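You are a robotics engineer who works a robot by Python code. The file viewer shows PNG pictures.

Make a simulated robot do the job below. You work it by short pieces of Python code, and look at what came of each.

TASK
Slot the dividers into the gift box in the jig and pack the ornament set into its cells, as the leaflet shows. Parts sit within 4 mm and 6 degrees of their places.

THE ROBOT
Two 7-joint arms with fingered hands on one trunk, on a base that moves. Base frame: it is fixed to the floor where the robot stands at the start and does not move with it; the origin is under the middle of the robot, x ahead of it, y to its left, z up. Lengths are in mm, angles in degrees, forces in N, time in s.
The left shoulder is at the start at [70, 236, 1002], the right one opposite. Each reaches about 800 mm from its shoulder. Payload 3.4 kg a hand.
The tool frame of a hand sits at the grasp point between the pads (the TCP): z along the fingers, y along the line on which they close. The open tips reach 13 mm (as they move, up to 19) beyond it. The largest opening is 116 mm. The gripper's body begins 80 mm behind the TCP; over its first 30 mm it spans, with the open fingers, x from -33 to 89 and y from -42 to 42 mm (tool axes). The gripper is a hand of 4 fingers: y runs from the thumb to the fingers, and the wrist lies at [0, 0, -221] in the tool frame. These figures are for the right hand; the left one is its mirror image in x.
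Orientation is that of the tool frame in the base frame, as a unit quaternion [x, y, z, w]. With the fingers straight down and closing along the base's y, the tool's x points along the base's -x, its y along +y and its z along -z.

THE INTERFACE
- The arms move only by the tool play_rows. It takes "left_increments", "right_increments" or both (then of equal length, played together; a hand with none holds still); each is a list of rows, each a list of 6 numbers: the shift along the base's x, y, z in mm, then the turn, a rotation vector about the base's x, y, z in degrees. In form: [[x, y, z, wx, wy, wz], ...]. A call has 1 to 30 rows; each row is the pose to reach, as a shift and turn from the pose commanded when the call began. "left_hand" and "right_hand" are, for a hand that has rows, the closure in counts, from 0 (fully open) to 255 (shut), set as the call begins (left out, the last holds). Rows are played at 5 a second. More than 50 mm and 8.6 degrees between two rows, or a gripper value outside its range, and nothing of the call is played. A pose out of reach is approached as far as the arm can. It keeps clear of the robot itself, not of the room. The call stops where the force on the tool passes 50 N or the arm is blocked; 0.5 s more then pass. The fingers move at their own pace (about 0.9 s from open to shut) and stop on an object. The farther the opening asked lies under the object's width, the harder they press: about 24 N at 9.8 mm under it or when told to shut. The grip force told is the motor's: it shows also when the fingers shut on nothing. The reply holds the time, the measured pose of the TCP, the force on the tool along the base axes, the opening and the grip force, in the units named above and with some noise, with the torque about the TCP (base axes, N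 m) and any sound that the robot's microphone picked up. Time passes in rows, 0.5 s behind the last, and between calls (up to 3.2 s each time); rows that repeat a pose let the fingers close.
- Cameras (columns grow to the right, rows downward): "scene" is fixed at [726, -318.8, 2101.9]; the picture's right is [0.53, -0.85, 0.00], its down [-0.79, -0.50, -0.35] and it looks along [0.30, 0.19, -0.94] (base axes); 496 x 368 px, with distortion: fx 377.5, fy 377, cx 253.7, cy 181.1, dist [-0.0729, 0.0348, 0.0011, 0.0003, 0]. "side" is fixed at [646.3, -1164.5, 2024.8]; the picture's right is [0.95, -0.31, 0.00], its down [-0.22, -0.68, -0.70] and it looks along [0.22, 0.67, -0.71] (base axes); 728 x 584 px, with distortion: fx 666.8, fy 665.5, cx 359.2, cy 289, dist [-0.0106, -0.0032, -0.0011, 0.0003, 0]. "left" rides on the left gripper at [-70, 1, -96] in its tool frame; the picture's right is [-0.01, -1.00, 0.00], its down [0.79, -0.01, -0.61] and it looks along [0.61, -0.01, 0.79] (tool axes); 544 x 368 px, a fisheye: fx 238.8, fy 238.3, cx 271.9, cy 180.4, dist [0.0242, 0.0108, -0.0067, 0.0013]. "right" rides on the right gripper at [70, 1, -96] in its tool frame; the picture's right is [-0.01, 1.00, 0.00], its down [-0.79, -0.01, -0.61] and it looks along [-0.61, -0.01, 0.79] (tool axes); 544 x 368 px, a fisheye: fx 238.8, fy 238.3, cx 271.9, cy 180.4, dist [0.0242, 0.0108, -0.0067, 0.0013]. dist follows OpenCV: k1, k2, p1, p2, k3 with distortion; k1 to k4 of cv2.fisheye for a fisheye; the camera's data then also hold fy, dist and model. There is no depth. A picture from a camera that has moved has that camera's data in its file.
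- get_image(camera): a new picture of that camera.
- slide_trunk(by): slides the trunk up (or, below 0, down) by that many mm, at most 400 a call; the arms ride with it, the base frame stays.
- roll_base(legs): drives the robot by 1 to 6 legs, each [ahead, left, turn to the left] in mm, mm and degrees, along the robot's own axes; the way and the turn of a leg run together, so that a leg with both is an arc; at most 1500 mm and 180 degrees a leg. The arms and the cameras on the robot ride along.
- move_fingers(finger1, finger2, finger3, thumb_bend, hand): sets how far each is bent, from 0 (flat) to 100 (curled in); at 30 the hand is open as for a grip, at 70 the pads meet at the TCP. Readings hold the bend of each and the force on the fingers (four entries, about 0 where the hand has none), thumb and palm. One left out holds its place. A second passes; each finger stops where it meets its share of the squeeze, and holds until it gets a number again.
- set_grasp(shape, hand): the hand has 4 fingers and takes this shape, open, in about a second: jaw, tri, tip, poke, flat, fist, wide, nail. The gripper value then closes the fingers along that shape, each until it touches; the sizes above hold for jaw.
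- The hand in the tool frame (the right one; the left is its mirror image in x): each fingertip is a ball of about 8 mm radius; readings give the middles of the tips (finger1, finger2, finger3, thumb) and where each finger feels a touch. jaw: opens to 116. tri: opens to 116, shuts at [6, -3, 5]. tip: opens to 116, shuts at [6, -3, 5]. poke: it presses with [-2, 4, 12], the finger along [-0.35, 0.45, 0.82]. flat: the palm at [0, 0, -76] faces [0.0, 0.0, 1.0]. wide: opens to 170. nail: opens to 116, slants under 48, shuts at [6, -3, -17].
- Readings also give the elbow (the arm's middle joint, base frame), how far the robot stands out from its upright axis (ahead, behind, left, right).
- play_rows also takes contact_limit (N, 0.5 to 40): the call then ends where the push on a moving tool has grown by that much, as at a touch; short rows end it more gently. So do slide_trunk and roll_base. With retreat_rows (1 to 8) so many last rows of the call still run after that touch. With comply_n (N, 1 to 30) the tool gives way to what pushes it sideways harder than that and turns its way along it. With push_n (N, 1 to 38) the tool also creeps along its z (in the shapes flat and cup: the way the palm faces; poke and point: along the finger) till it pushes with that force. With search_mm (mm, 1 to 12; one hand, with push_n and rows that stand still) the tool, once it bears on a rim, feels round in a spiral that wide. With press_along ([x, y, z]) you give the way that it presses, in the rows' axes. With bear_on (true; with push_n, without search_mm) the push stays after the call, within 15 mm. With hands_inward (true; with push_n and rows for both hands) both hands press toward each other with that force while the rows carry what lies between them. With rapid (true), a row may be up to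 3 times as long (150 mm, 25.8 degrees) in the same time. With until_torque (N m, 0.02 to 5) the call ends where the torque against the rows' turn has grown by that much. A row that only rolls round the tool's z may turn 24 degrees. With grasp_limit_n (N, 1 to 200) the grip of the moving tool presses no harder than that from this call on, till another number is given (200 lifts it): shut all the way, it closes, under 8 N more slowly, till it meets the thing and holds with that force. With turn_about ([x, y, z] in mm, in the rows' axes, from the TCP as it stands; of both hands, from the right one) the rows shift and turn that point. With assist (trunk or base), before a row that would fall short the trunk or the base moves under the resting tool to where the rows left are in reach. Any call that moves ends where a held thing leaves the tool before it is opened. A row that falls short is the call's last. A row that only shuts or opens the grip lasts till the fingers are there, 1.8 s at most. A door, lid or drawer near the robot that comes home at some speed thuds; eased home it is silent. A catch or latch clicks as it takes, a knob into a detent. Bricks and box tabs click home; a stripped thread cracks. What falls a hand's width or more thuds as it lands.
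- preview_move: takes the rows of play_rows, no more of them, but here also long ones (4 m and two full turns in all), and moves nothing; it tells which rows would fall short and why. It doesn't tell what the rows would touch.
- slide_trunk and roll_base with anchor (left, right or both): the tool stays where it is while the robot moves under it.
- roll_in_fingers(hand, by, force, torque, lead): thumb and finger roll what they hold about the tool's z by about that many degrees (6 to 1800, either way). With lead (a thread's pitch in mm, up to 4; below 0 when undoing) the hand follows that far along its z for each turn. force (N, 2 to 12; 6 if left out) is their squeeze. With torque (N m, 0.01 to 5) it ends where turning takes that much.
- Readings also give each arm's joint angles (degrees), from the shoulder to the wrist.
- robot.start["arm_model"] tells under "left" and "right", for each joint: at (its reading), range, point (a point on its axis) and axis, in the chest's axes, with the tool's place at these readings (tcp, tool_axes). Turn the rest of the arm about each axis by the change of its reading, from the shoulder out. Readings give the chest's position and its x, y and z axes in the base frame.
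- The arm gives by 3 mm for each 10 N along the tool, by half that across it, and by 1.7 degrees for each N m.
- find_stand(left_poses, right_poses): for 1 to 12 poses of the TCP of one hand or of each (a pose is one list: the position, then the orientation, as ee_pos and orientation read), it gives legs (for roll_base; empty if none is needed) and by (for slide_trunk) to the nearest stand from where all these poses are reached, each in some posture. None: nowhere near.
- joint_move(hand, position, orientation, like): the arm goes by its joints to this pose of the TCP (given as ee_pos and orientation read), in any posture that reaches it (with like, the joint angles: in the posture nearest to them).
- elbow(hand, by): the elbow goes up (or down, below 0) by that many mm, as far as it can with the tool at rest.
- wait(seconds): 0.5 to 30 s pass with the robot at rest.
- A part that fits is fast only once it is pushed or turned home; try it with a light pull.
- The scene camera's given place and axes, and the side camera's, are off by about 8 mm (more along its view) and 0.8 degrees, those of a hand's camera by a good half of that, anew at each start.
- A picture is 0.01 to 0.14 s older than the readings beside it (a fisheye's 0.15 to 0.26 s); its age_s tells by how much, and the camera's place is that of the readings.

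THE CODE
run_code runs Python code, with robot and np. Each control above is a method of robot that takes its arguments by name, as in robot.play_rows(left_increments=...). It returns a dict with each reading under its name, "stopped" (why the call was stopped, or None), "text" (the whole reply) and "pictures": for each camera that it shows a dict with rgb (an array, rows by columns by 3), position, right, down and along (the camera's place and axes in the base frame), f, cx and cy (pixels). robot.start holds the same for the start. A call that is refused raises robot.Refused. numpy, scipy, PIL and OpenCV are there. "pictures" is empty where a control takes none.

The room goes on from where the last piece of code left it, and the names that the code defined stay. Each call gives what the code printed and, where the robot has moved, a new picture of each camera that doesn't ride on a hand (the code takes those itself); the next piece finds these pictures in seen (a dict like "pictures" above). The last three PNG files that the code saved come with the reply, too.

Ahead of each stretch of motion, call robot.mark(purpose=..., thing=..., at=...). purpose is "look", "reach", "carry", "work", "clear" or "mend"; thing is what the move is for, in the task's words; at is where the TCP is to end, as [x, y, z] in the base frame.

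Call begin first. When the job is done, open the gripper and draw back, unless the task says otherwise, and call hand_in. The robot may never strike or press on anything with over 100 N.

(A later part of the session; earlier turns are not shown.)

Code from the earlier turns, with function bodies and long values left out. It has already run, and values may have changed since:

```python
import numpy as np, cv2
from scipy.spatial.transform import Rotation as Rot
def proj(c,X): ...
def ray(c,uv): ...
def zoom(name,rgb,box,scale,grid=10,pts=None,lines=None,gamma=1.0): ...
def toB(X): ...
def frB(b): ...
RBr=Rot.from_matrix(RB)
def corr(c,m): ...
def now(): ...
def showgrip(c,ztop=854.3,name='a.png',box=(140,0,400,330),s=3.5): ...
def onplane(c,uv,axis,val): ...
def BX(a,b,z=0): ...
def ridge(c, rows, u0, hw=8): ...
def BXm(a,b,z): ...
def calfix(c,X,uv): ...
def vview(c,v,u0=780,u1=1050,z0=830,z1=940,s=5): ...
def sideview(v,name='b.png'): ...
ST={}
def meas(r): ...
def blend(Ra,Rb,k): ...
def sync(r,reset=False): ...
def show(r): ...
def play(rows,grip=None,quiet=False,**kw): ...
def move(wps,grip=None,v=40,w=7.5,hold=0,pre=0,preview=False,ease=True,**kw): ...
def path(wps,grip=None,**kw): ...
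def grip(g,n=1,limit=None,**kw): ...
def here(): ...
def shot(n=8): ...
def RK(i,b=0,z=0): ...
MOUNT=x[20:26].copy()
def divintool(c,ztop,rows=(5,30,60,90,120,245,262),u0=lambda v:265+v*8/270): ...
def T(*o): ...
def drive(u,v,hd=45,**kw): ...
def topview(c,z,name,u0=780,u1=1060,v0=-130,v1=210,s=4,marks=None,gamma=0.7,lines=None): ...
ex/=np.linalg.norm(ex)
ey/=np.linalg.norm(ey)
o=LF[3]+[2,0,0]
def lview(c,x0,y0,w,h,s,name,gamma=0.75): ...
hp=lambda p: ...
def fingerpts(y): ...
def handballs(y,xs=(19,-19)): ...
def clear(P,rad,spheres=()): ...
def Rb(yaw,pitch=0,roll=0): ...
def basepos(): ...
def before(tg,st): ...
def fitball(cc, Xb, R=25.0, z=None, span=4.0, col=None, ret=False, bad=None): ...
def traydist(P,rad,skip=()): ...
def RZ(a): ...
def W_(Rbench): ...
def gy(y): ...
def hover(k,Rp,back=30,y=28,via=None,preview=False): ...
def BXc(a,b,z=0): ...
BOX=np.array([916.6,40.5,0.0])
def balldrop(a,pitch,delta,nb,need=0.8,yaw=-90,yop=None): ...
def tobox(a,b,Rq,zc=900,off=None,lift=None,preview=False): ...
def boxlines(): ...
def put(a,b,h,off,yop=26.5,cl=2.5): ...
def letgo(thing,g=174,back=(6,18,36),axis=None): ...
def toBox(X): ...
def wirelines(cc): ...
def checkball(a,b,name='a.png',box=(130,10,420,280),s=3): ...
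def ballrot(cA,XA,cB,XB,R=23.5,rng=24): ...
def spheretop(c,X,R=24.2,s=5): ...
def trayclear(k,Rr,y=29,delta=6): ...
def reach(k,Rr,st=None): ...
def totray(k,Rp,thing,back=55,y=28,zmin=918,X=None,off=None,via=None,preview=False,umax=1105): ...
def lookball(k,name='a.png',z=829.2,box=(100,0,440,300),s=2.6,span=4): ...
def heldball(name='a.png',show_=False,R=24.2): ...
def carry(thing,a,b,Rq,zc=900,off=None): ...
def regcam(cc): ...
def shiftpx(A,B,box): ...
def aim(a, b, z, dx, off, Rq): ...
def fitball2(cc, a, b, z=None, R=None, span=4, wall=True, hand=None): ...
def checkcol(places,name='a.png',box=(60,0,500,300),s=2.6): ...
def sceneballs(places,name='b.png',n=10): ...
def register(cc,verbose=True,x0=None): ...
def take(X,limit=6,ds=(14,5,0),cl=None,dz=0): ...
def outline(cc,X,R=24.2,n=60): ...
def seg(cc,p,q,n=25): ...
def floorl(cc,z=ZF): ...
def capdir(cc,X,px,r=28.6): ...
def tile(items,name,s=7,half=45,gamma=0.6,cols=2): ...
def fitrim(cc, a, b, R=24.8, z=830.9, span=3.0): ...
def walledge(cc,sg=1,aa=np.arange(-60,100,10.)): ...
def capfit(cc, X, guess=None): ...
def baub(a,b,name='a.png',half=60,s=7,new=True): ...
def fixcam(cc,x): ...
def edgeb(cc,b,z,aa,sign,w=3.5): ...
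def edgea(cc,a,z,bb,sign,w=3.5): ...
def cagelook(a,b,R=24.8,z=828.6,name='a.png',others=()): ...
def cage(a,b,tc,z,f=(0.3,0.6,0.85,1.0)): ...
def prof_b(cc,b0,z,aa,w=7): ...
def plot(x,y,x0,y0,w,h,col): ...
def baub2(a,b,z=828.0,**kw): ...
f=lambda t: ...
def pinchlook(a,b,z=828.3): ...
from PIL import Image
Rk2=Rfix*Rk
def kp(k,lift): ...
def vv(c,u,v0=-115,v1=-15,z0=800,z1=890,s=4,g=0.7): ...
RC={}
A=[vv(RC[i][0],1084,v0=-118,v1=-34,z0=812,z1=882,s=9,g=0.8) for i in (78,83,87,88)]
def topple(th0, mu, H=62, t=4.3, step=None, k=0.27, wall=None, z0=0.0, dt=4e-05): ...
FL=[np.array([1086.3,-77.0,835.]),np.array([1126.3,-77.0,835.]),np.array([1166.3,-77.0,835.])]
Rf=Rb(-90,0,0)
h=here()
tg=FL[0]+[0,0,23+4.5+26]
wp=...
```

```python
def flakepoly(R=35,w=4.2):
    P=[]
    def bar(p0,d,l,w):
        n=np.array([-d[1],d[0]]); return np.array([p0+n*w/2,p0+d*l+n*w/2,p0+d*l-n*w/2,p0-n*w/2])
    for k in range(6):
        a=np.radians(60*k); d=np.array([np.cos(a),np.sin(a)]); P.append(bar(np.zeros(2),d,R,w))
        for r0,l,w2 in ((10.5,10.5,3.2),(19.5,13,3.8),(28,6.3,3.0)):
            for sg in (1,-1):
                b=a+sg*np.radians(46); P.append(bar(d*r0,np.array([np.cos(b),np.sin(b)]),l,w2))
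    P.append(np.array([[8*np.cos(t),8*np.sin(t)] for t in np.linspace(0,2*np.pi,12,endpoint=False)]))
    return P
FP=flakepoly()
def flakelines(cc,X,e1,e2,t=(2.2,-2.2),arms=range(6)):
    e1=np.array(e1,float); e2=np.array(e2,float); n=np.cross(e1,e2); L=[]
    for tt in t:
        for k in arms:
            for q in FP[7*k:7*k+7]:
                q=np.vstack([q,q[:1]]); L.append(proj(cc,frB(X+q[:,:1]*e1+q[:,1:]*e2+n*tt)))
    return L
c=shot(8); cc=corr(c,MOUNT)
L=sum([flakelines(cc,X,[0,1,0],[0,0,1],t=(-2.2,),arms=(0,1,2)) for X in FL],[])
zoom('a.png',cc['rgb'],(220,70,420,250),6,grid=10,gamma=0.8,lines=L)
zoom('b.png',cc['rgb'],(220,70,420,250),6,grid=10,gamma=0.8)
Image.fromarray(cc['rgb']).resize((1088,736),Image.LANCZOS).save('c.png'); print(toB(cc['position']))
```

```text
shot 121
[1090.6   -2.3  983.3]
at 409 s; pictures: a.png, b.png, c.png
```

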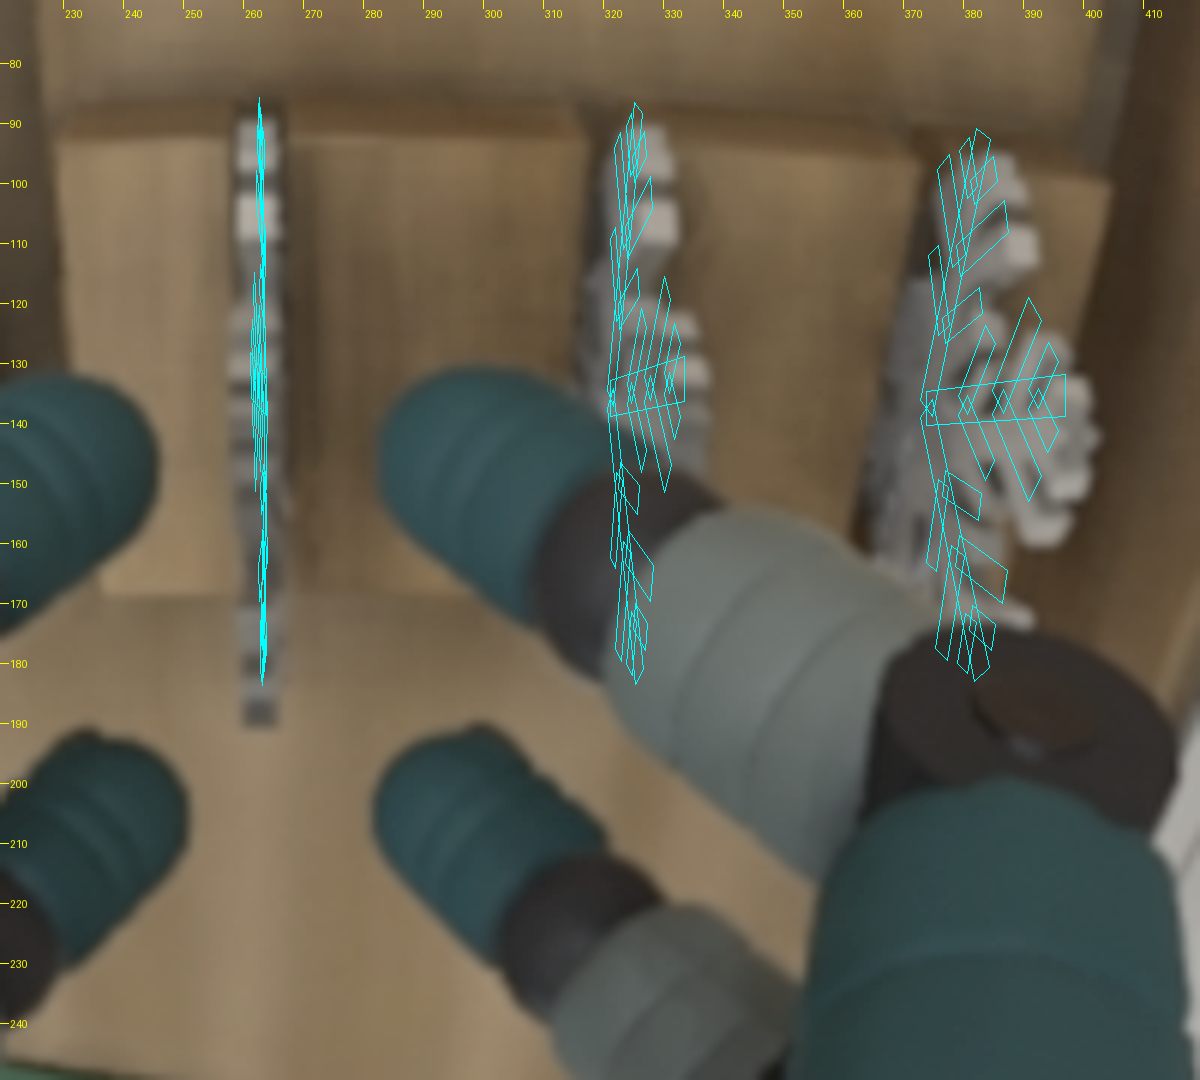

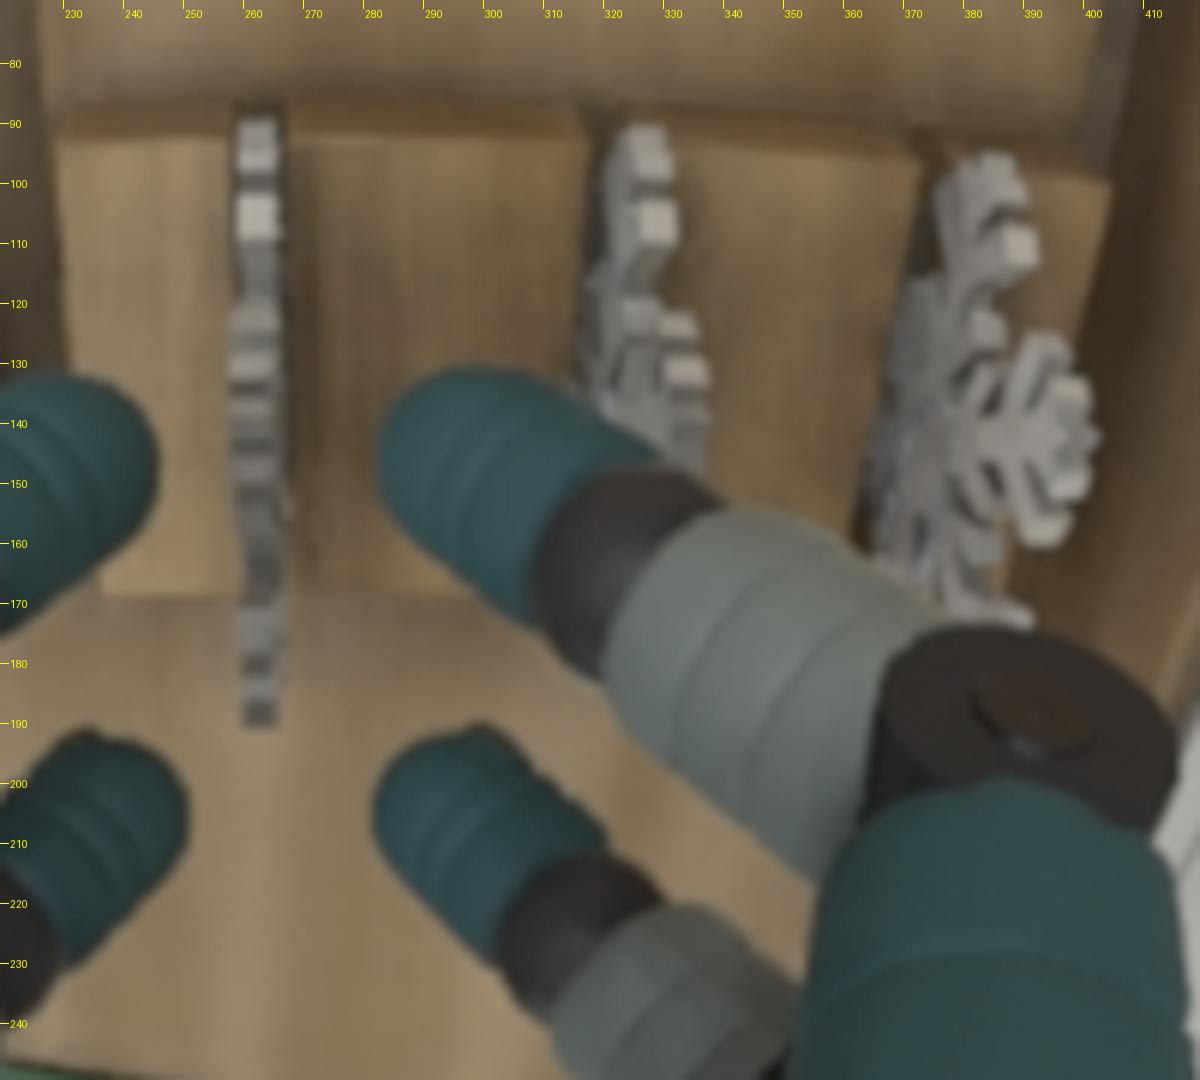

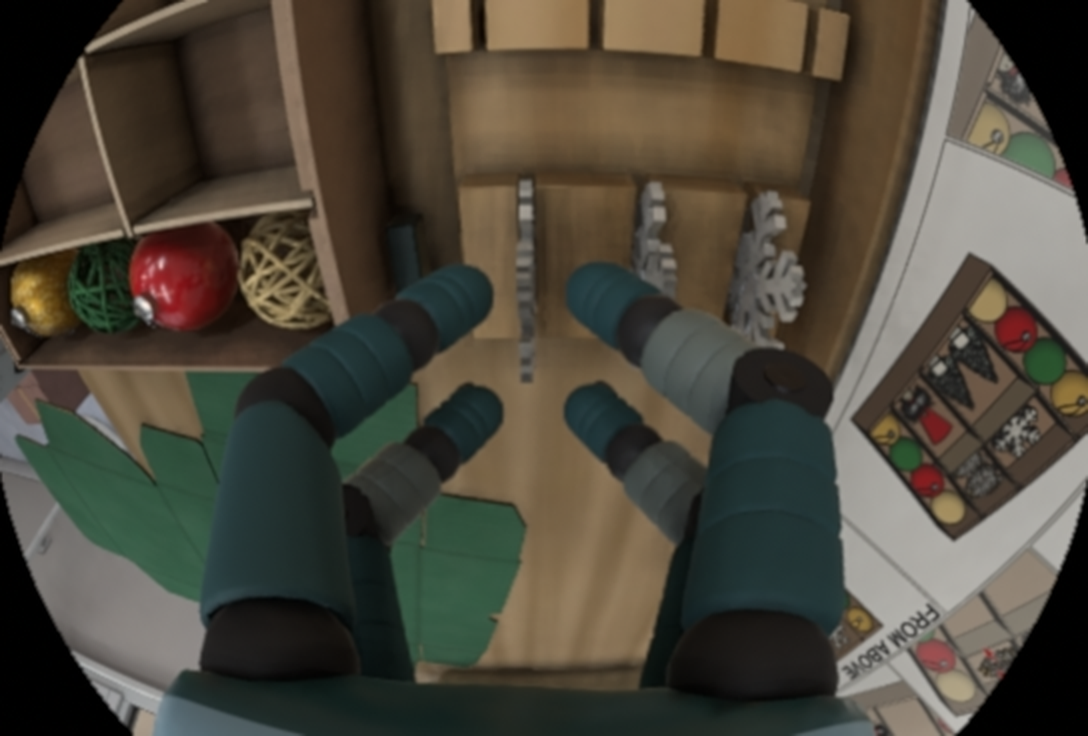

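```python
from scipy.ndimage import gaussian_filter
def rendflakes(cc,fl,box,sc=1.0,ss=4,t=4.3):
    x0,y0,x1,y1=box; M=np.zeros(((y1-y0)*ss,(x1-x0)*ss),np.uint8); allp=np.vstack(FP)*sc; idx=np.cumsum([len(q) for q in FP])[:-1]
    for X,e1,e2 in fl:
        e1=np.array(e1,float); e2=np.array(e2,float); n=np.cross(e1,e2)
        U=[(proj(cc,frB(X+allp[:,:1]*e1+allp[:,1:]*e2+n*tt))-[x0-0.5,y0-0.5])*ss-0.5 for tt in (-t/2,t/2)]
        for qa,qb in zip(np.split(U[0],idx),np.split(U[1],idx)):
            hull=cv2.convexHull(np.round(np.vstack([qa,qb])*16).astype(np.int32)); cv2.fillConvexPoly(M,hull,255,cv2.LINE_AA,4)
    return cv2.resize(M,(x1-x0,y1-y0),interpolation=cv2.INTER_AREA)/255.
def greymask(cc,box,s0=0.20,s1=0.05):
    x0,y0,x1,y1=box; g=cc['rgb'][y0:y1,x0:x1].astype(float); sat=(g[...,0]-g[...,2])/(g[...,0]+g[...,2]+8)
    return np.clip((s0-sat)/(s0-s1),0,1),sat
def polymask(box,poly):
    x0,y0,x1,y1=box; M=np.zeros((y1-y0,x1-x0),np.uint8)
    for q in poly: cv2.fillPoly(M,[np.round(np.array(q)-[x0,y0]).astype(np.int32)],1)
    return M>0
VS=[(cc,(250,80,410,196),[[(252,80),(275,80),(275,196),(252,196)],[(305,80),(408,80),(408,168),(378,168),(365,152),(342,146),(325,132),(305,122)]]),
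    (RC[84][0],(370,88,500,186),[[(376,88),(497,95),(497,160),(484,184),(412,184),(408,175),(395,174),(378,155)]]),
    (RC[87][0],(385,108,520,225),[[(392,108),(519,118),(519,224),(418,224),(418,186),(400,172),(386,170)]]),
    (RC[78][0],(420,100,544,205),[[(425,100),(538,104),(538,200),(425,200)]])]
def fls(x): return [(np.array([x[k],x[3],x[4]]),[0,1,0],[0,0,1]) for k in range(3)]
OBS=[(greymask(c_,b_)[0],polymask(b_,p_)) for c_,b_,p_ in VS]
def res(x,ret=False):
    out=[]; ims=[]
    for j,((c_,b_,p_),(ob_,mk)) in enumerate(zip(VS,OBS)):
        c3=dict(c_); d=np.zeros(3) if j==0 else x[6+3*(j-1):9+3*(j-1)]; c3['position']=c_['position']+frB(d)
        m=gaussian_filter(rendflakes(c3,fls(x),b_,x[5]),1.3); out.append((m-ob_)[mk]); out.append(d*0.6); ims.append(np.dstack([m,ob_*mk,ob_*mk]))
    return ims if ret else np.concatenate(out)
def lm(f,x,steps,it=8):
    x=np.array(x,float); steps=np.array(steps,float)
    for _ in range(it):
        r0=f(x); J=np.array([(f(x+np.eye(len(x))[i]*steps[i])-f(x-np.eye(len(x))[i]*steps[i]))/2 for i in range(len(x))]).T
        w=1/np.sqrt(1+(r0/0.35)**2); x=x-np.clip(np.linalg.lstsq(J*w[:,None],r0*w,rcond=None)[0],-5,5)*steps
    return x
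x=lm(res,[1084,1124,1164,-79,837,1.0]+[0]*9,[.4]*5+[.01]+[.4]*9,10); print(np.round(x,2).tolist())
ims=res(x,True); Hh=max(i.shape[0] for i in ims)
Image.fromarray((np.hstack([np.pad(i,((0,Hh-i.shape[0]),(0,0),(0,0))) for i in ims])*255).astype(np.uint8)).resize((1650,350),Image.BICUBIC).save('a.png')
```

```text
[1083.12, 1128.91, 1174.88, -90.1, 820.77, 1.16, -13.94, -2.19, 5.1, -12.7, -0.36, -4.46, -17.74, -2.85, 0.81]
at 409 s; pictures: a.png
```

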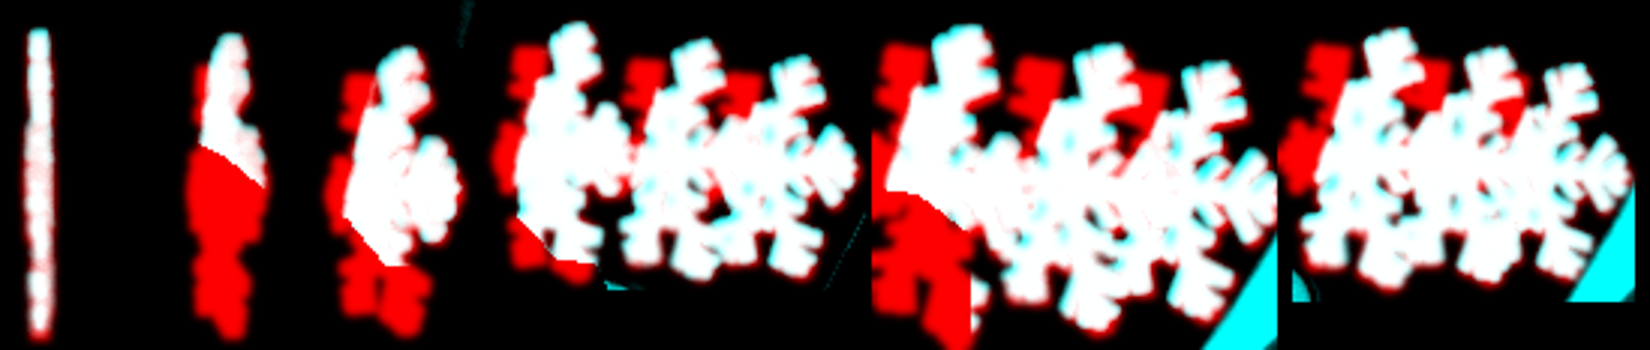

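```python
def rendflakes(cc,fl,box,sc=1.0,ss=4,t=4.3,zmin=None):
    x0,y0,x1,y1=box; M=np.zeros(((y1-y0)*ss,(x1-x0)*ss),np.uint8); allp=np.vstack(FP)*sc; idx=np.cumsum([len(q) for q in FP])[:-1]
    for X,e1,e2 in fl:
        e1=np.array(e1,float); e2=np.array(e2,float); n=np.cross(e1,e2)
        P3=[X+allp[:,:1]*e1+allp[:,1:]*e2+n*tt for tt in (-t/2,t/2)]
        ok=[q.max()>(zmin or -1e9) for q in np.split(P3[0][:,2],idx)]
        if zmin:
            for p_ in P3: p_[:,2]=np.maximum(p_[:,2],zmin)
        U=[(proj(cc,frB(p_))-[x0-0.5,y0-0.5])*ss-0.5 for p_ in P3]
        for qa,qb,k in zip(np.split(U[0],idx),np.split(U[1],idx),ok):
            if k: hull=cv2.convexHull(np.round(np.vstack([qa,qb])*16).astype(np.int32)); cv2.fillConvexPoly(M,hull,255,cv2.LINE_8,4)
    return cv2.resize(M,(x1-x0,y1-y0),interpolation=cv2.INTER_AREA)/255.
OBS=[(greymask(c_,b_,0.22,0.06)[0],polymask(b_,p_)) for c_,b_,p_ in VS]
def res(x,ret=False):
    out=[]; ims=[]
    for j,((c_,b_,p_),(ob_,mk)) in enumerate(zip(VS,OBS)):
        c3=dict(c_); d=np.zeros(3) if j==0 else x[6+3*(j-1):9+3*(j-1)]; c3['position']=c_['position']+frB(d)
        m=gaussian_filter(rendflakes(c3,fls(x),b_,x[5],zmin=x[4]-13),1.2); out.append((m-ob_)[mk]); out.append(np.repeat(d*0.08,30)); ims.append(np.dstack([m,ob_*mk,ob_*mk]))
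    return ims if ret else np.concatenate(out)
x=lm(res,[1084,1124,1164,-79,837,1.0]+[0]*9,[.4]*5+[.01]+[.4]*9,10); print(np.round(x,2).tolist())
ims=res(x,True); Hh=max(i.shape[0] for i in ims)
Image.fromarray((np.hstack([np.pad(i,((0,Hh-i.shape[0]),(0,0),(0,0))) for i in ims])*255).astype(np.uint8)).resize((1650,350),Image.BICUBIC).save('a.png')
```

```text
[1084.01, 1124.23, 1164.86, -80.2, 837.22, 1.03, -0.52, -3.09, 2.12, -0.69, -1.04, -1.52, -0.77, -3.32, 0.92]
at 409 s; pictures: a.png
```

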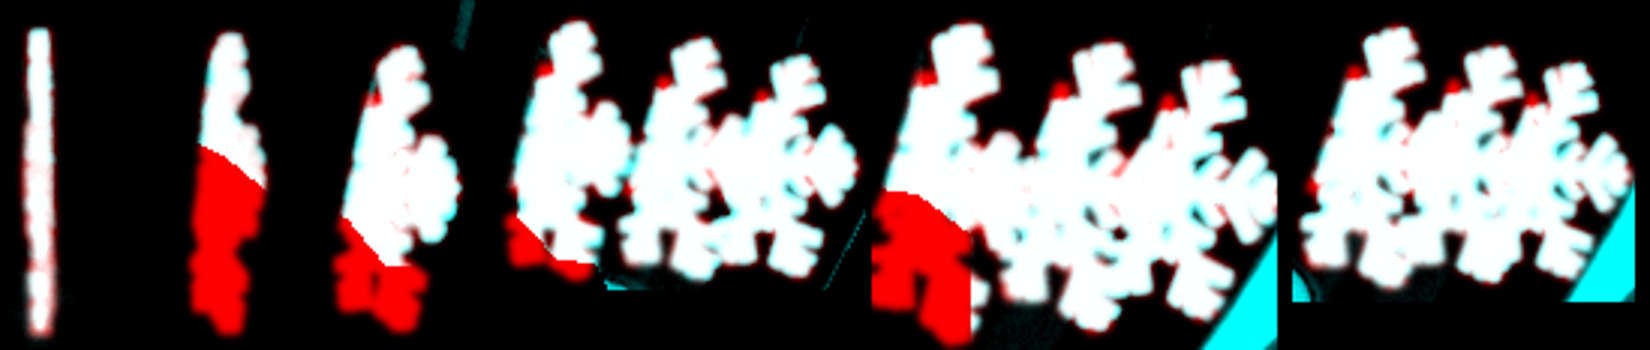

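```python
FL=[np.array([u,-80.2,837.2]) for u in (1084.0,1124.2,1164.8)]; FSC=1.02
h=here(); tg=FL[0]+[0,0,23.5+4.3]+toB(ST['cp']-ST['p']); d=tg-h
r=path([(h+d*np.array([0.7,0.7,0.3]),W_(Rf)),(h+d*np.array([1,1,0.7]),W_(Rf)),(tg,W_(Rf))])
r=grip(255,2,limit=8); print(r.get('right_touch'))
```

```text
t 410.0 stop None | est [1083.3  -80.   865.9] [-89.94, -0.09, -0.11] meas [1083.   -79.8  866.3] F [-0.6 -0.6  1.2] M [-0.01, -0.01, -0.01] gap 16.3 grip 0.1 ff [0.0, 0.1, 0.1, 0.0, 0.1, 0.0]
   tips [[19.0, 16.4, 5.3], [-18.5, 16.5, 4.4], [-18.4, -15.5, 4.6], [19.1, -16.3, 5.9]] q [44.9, 68.7, -41.5, 82.1, 74.4, -93.2, 50.6] chest 1147.2 base [410.8 -67.9] 44.3
t 411.4 stop None | est [1083.2  -80.1  866. ] [-89.9, -0.09, -0.12] meas [1083.1  -80.   866.2] F [-0.3  0.1 -0.6] M [-0.02, -0.01, 0.02] gap 0.2 grip 7.6 ff [8.3, 7.4, 6.7, 0.0, 8.6, 0.0]
   tips [[18.2, 8.2, 4.7], [-19.1, 7.6, 3.7], [-18.7, -8.4, 4.0], [19.3, -6.1, 5.3]] q [44.9, 68.8, -41.5, 82.1, 74.4, -93.2, 50.5] chest 1147.2 base [410.8 -67.9] 44.3
[[19.0, 3.0, 5.5], [-17.9, 2.7, 4.1], [-18.6, -2.7, 3.5], [18.2, -1.1, 4.5]]
at 411 s; pictures: scene, side
```

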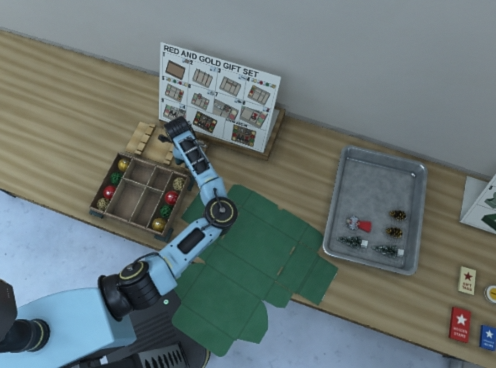

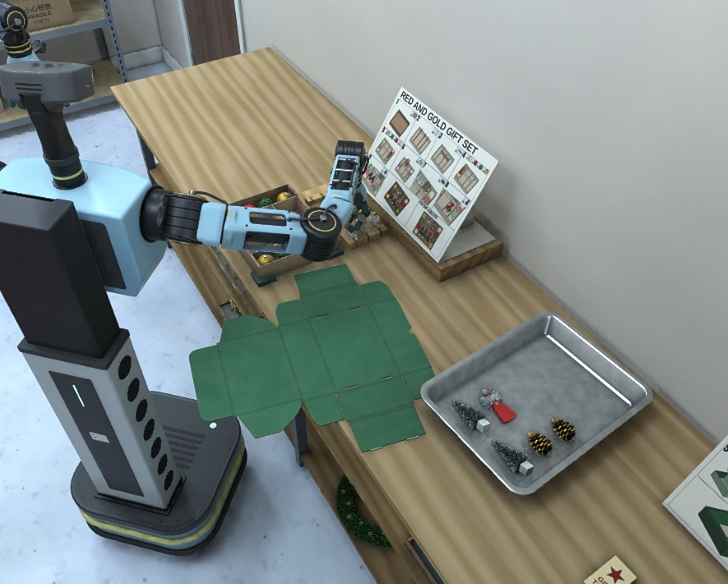

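```python
c=shot(8); cc=corr(c,MOUNT)
L=sum([flakelines(cc,X,[0,FSC,0],[0,0,FSC],t=(-2.1,),arms=(0,1,2)) for X in FL[1:]],[])
zoom('a.png',cc['rgb'],(220,50,430,250),6,grid=10,gamma=0.8,lines=L)
```

```text
shot 122
at 411 s; pictures: a.png
```

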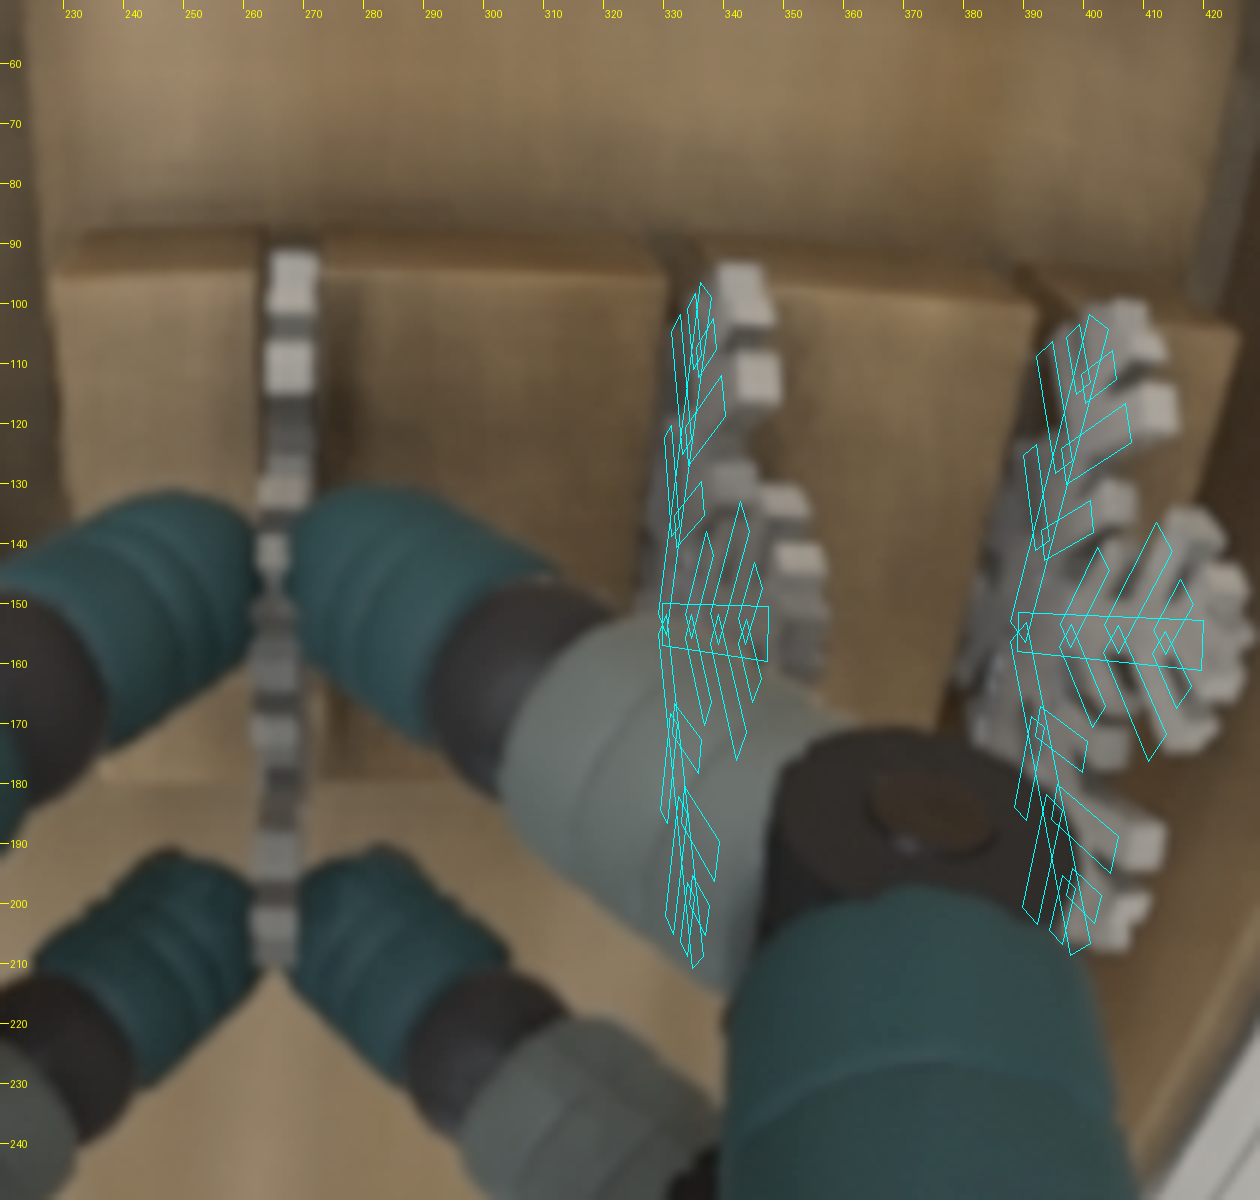

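```python
bx=(250,84,432,214); mk=polymask(bx,[[(254,85),(280,85),(280,128),(254,128)],[(322,85),(431,90),(431,212),(396,212),(394,186),(380,172),(356,165),(330,148),(322,140)]]); ob_=greymask(cc,bx,0.22,0.06)[0]
def res2(x,ret=False):
    m=gaussian_filter(rendflakes(cc,fls(x),bx,1.03,zmin=x[4]-13),1.2)
    return np.dstack([m,ob_*mk,ob_*mk]) if ret else (m-ob_)[mk]
x=lm(res2,[1084,1126,1166,-79,837],[.3]*5,10); print(np.round(x,2))
Image.fromarray((res2(x,True)*255).astype(np.uint8)).resize((910,650),Image.BICUBIC).save('a.png')
Xt=c['R'].inv().apply(frB([x[0],x[3],x[4]])-c['p']); print('flake centre in tool',Xt)
# the edge-on strip: its middle in the tool frame at known corners
for nm,(fx,fz),uv in (('arm end',(36,2),(268.4,93)),('branch',(29,9.5),(267.7,110)),('inner top',(-7,31),(265,171)),('rear top',(-18,31),(265,205))):
    P=toB(cc['position']); d=toB(ray(cc,np.array([uv],float)))[0]; t=(x[4]+fz-P[2])/d[2]; print(nm,c['R'].inv().apply(frB(P+d*t)-c['p']))
```

```text
[1084.7 1123.8 1164.1  -77.8  839.2]
flake centre in tool [ 2.3  1.5 26.8]
arm end [38.6  1.8 24.7]
branch [32.   1.5 17.2]
inner top [10.1  0.2 -4.2]
rear top [-11.7  -0.4  -4.2]
at 411 s; pictures: a.png
```

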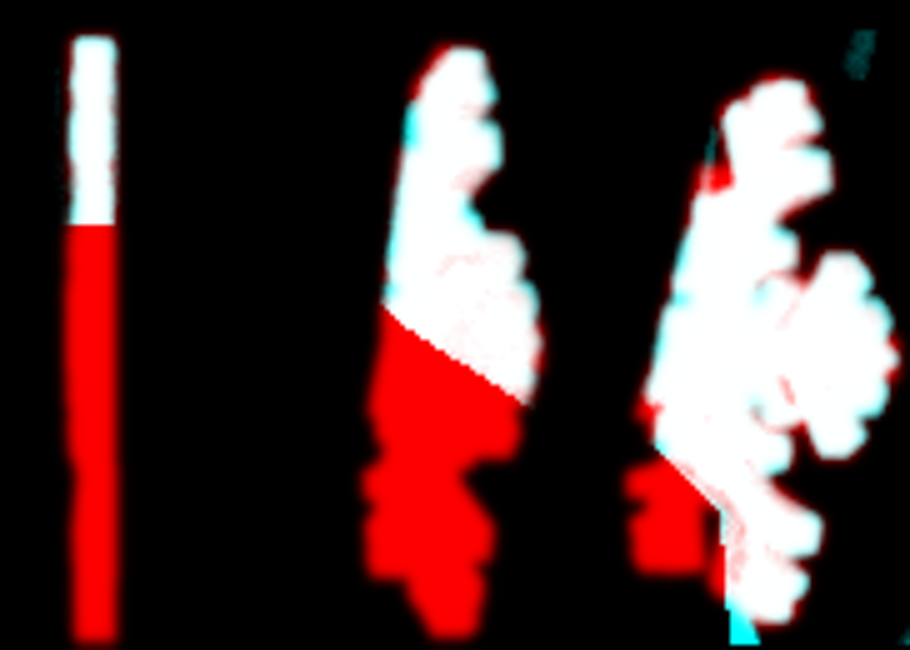

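```python
from scipy.interpolate import BSpline
def flowrows(ctrl,v=40,w=7.5,e0=True,e1=True):
    # smooth curve under the control poses (bench position, world rotation); rows evenly paced, eased at the ends
    P=[here()]+[np.array(p,float) for p,_ in ctrl]; Rs=[ST['cR']]
    for _,Rw in ctrl: Rs.append(Rs[-1] if Rw is None else Rw)
    rv=[np.zeros(3)]
    for Rw in Rs[1:]:
        q=(Rw*Rs[0].inv()).as_rotvec(); n=np.linalg.norm(q)
        if n>1e-6:
            q2=q-2*np.pi*q/n
            if np.linalg.norm(q2-rv[-1])<np.linalg.norm(q-rv[-1]): q=q2
        rv.append(q)
    Y=np.c_[P,rv]; k=min(2,len(P)-1); kn=np.r_[[0]*k,np.linspace(0,1,len(P)-k+1),[1]*k]; S=BSpline(kn,Y,k)(np.linspace(0,1,600))
    cost=np.r_[0,np.cumsum(np.maximum(np.linalg.norm(np.diff(S[:,:3],axis=0),axis=1)/v,np.degrees(np.linalg.norm(np.diff(S[:,3:],axis=0),axis=1))/w)+1e-9)]
    a=[0.35,0.75] if e0 else []; b=[0.7,0.3] if e1 else []; n=max(0,int(np.ceil(cost[-1]-sum(a)-sum(b)))); st=np.cumsum(a+[1]*n+b); st=st/st[-1]*cost[-1]
    Q=np.array([np.interp(st,cost,S[:,i]) for i in range(6)]).T
    return [(q[:3],Rot.from_rotvec(q[3:])*Rs[0]) for q in Q]
def torows(wps): return [[float(x) for x in list(frB(b)-ST['cp'])+list(np.degrees((Rw*ST['cR'].inv()).as_rotvec()))] for b,Rw in wps]
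def pv(wps): print(len(wps),robot.preview_move(right_increments=torows(wps))['text'].split('\nright fingertips')[0])
DXB=np.array([-3.2,3.2,2.0])
foot=np.array([2.3,1.5,59.0]); Rl=Rb(-90,-16,0)
tg=BXc(43,33.4,818)+DXB-Rl.apply(foot); h=here()
fin=BXc(36,33.4,804)+DXB-Rl.apply(foot)
wp=flowrows([(h+[0,0,40],None),(h+[0,0,76],None),(tg+[10,-10,68],blend(W_(Rf),W_(Rl),0.85)),(tg+[2,0,40],W_(Rl)),(tg,W_(Rl))],v=32)
for p_,R_ in wp: print(toBox(p_+(RBr.inv()*R_).apply(foot)-DXB))
pv(wp)
```

```text
[ 171.5 -121.7  815.3]
[ 171.5 -121.7  837.9]
[ 170.2 -120.1  867.7]
[151.9 -97.2 878.1]
[132.2 -72.7 881.3]
[112.5 -47.9 882.7]
[ 92.6 -23.2 883. ]
[ 72.7   1.4 881.8]
[ 53.1  25.2 875.5]
[ 45.4  32.4 848.1]
[ 43.5  33.3 827.1]
[ 43.   33.4 818. ]
12 every row is in reach
at 411 s; pictures: scene, side
```

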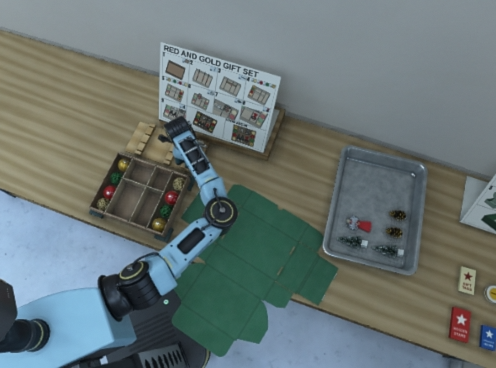

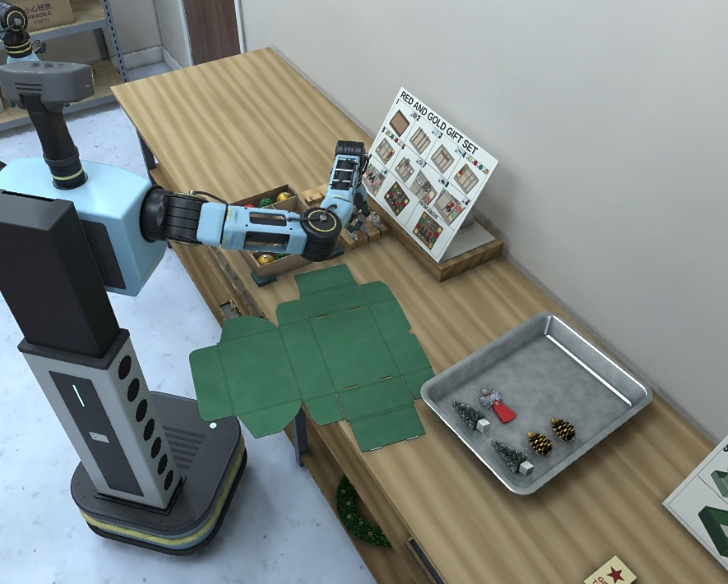

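```python
robot.mark(purpose='carry',thing='snowflake',at=frB(fin).tolist())
r=path(wp); print(r.get('right_touch'))
```

```text
t 414.4 stop None | est [971.1  74.  877.4] [-90.04, -15.78, -0.08] meas [971.   73.6 877.5] F [ 1.  -1.   0.6] M [0.0, -0.03, 0.02] gap 0.2 grip 8.0 ff [8.1, 7.1, 6.9, 0.0, 8.4, 0.1]
   tips [[18.2, 8.2, 4.7], [-19.1, 7.6, 3.7], [-18.7, -8.4, 4.0], [19.3, -6.1, 5.3]] q [62.2, 48.7, -57.7, 78.0, 84.9, -101.9, 69.8] chest 1147.4 base [410.8 -67.9] 44.3
[[18.8, 2.8, 4.7], [-17.5, 1.7, 3.5], [-19.4, -2.8, 3.3], [17.8, -0.9, 4.1]]
at 414 s; pictures: scene, side
```

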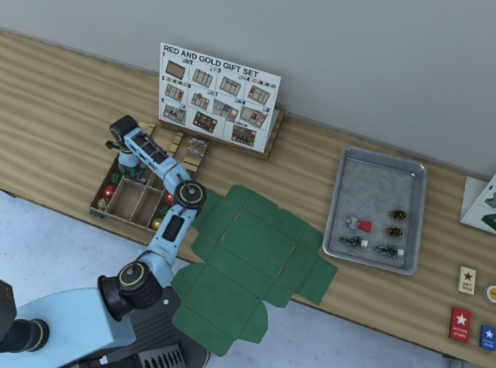

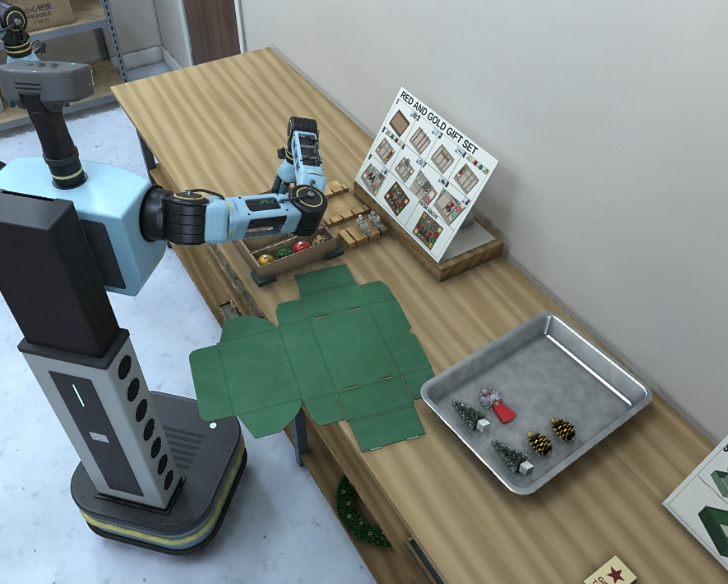

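```python
c=shot(8); cc=corr(c,MOUNT); c2,dx=regcam(cc)
def toolflake(c,ct,ay=0,by=0):
    Rt=RBr.inv()*c['R']; X=toB(c['p'])+Rt.apply(ct); e1=Rt.apply([1,ay,0]); e2=Rt.apply([0,-by,-1]); return X,e1*FSC,e2*FSC
X,e1,e2=toolflake(c,[2.3,1.0,27],0.025,0.03)
zoom('a.png',cc['rgb'],(180,30,380,250),5,grid=10,gamma=0.7)
zoom('b.png',cc['rgb'],(100,0,500,300),3.4,grid=20,gamma=0.7,lines=wirelines(c2)+flakelines(cc,X,e1,e2,t=(0,)))
```

```text
shot 123
   register: da,db,dyaw,dz [-1.46, 0.61, -0.09, 0.7] {'a-108': (1, -0.8), 'a29': (20, 0.3), 'a108': (24, -0.1), 'b-14': (12, -0.6), 'b81': (49, 0.0)}
at 414 s; pictures: a.png, b.png
```

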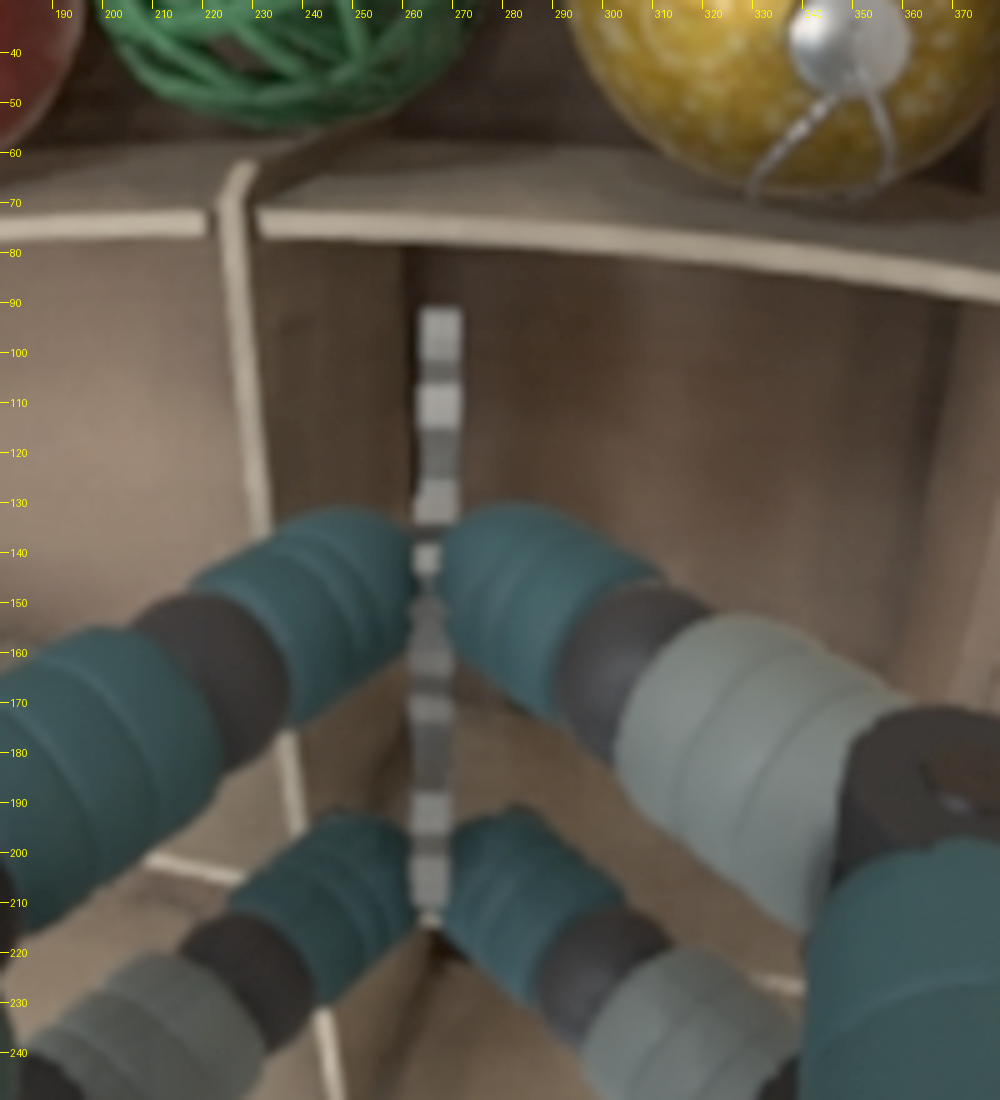

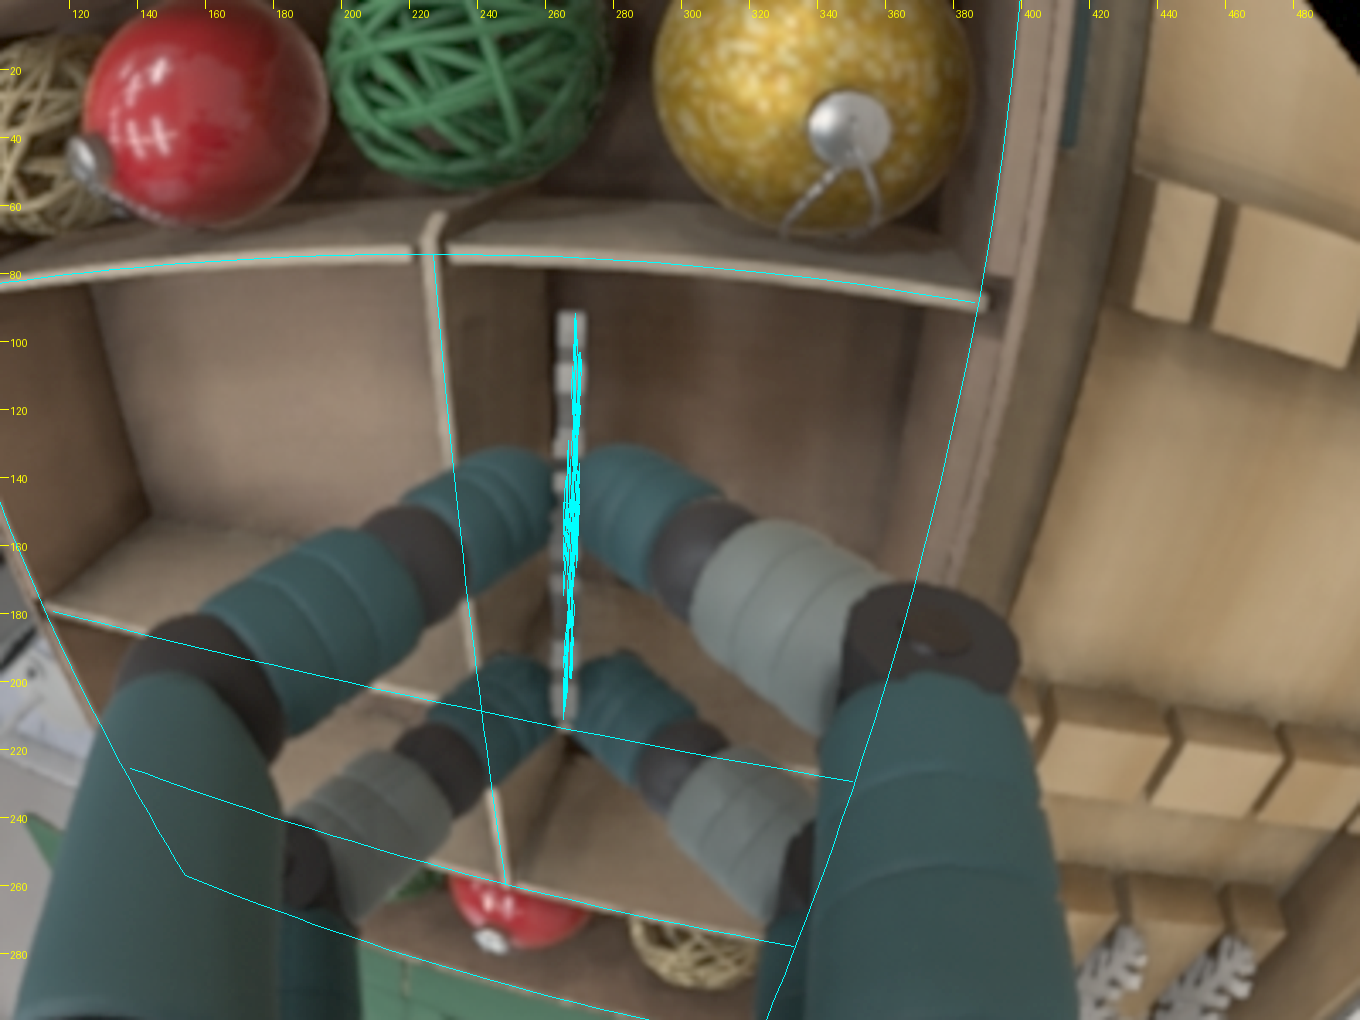

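```python
for a_,b_ in ((-25.4,112),(79,113.5)):
    try:
        X_,e_=fitrim(c2,a_,b_,z=828.4); px=capfit(c2,X_); n_=capdir(c2,X_,px,28.0)
    except Exception as ex: print(ex)
def regpt(c,dx,t): return toBox(RZ(-dx[2]).apply(toB(c['p']+c['R'].apply(t))-[dx[0]+BOX[0],dx[1]+BOX[1],dx[3]])+[BOX[0],BOX[1],0])
piv=np.array([2.3,2.7,59.0]); pn=regpt(c,dx,piv); print('pivot now',pn)
Rl2=RZ(1.1)*Rl
P0=here()+Rl.apply(piv); d=np.array([37.9,33.4,804.0])-pn
wp=[(P0+d*np.array([min(1,k*1.25),min(1,k*1.25),k])-(RBr.inv()*blend(W_(Rl),W_(Rl2),min(1,k*1.3))).apply(piv),blend(W_(Rl),W_(Rl2),min(1,k*1.3))) for k in (0.3,0.65,0.88,1.0)]
r=path(wp,contact_limit=4); print(r.get('right_touch'))
```

```text
rim: in box [-29.7 110.8] R 24.3 inliers 24 of 58
code147:3: RuntimeWarning: invalid value encountered in sqrt
  bq=q@d; s=-bq-np.sqrt(bq*bq-(q@q-r*r)); n=(q+d*s)/r
   cap tilt toward u nan, toward v nan
   rim: in box [ 81.8 111.4] R 24.3 inliers 26 of 62
   cap tilt toward u 13.5, toward v -19.5
pivot now [ 42.5  35.2 819.2]
t 415.5 stop None | est [965.9  72.6 862.9] [-88.88, -15.88, -0.27] meas [965.5  72.4 862.8] F [0.  0.5 2.8] M [0.04, 0.0, 0.0] gap 0.2 grip 7.5 ff [8.6, 7.2, 7.2, 0.0, 9.0, 0.0]
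   tips [[18.2, 8.2, 4.7], [-19.1, 7.6, 3.7], [-18.7, -8.4, 4.0], [18.9, -6.3, 3.3]] q [60.5, 48.7, -58.1, 78.5, 84.3, -100.3, 68.8] chest 1147.5 base [410.8 -67.9] 44.3
[[18.9, 2.8, 5.4], [-18.4, 1.8, 4.3], [-18.7, -2.5, 3.6], [18.8, -0.8, 4.2]]
at 416 s; pictures: scene, side
```

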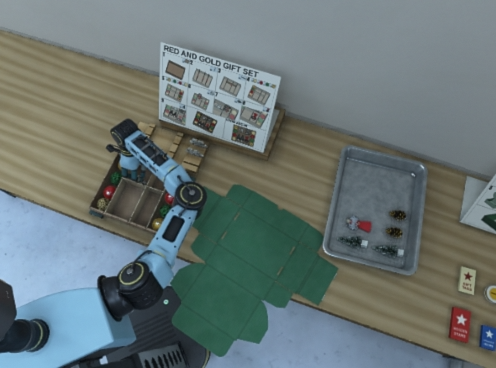

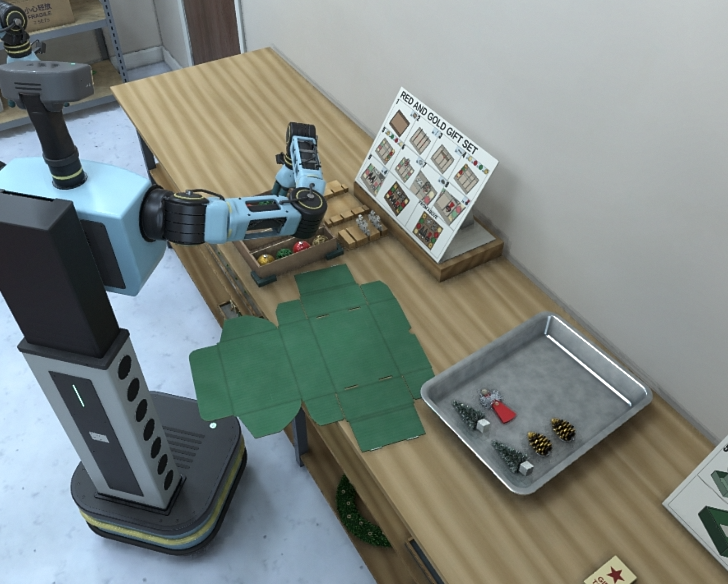

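```python
c=shot(8); cc=corr(c,MOUNT); c2,dx=regcam(cc); print('pivot now',regpt(c,dx,piv), 'tips',[regpt(c,dx,t) for t in c['tips']])
zoom('a.png',cc['rgb'],(180,30,380,250),5,grid=10,gamma=0.7,lines=wirelines(c2)+[proj(c2,frB([BXc(30.4,b,803.6) for b in (-13,10,33,56,79.8)]+[BXc(a,79.8,803.6) for a in (50,70,90,108)]))])
```

```text
shot 124
   register: da,db,dyaw,dz [-1.09, -0.73, -0.08, 0.12] {'a-108': (14, -0.4), 'a29': (19, 1.4), 'a108': (22, -0.0), 'b-14': (14, 0.1), 'b81': (48, -0.0)}
pivot now [ 36.7  35.  805.3] tips [array([ 56.5,  51.3, 856. ]), array([ 57. ,  14. , 857.1]), array([ 41.5,  14. , 861.2]), array([ 43. ,  51.7, 861.3])]
at 416 s; pictures: a.png
```

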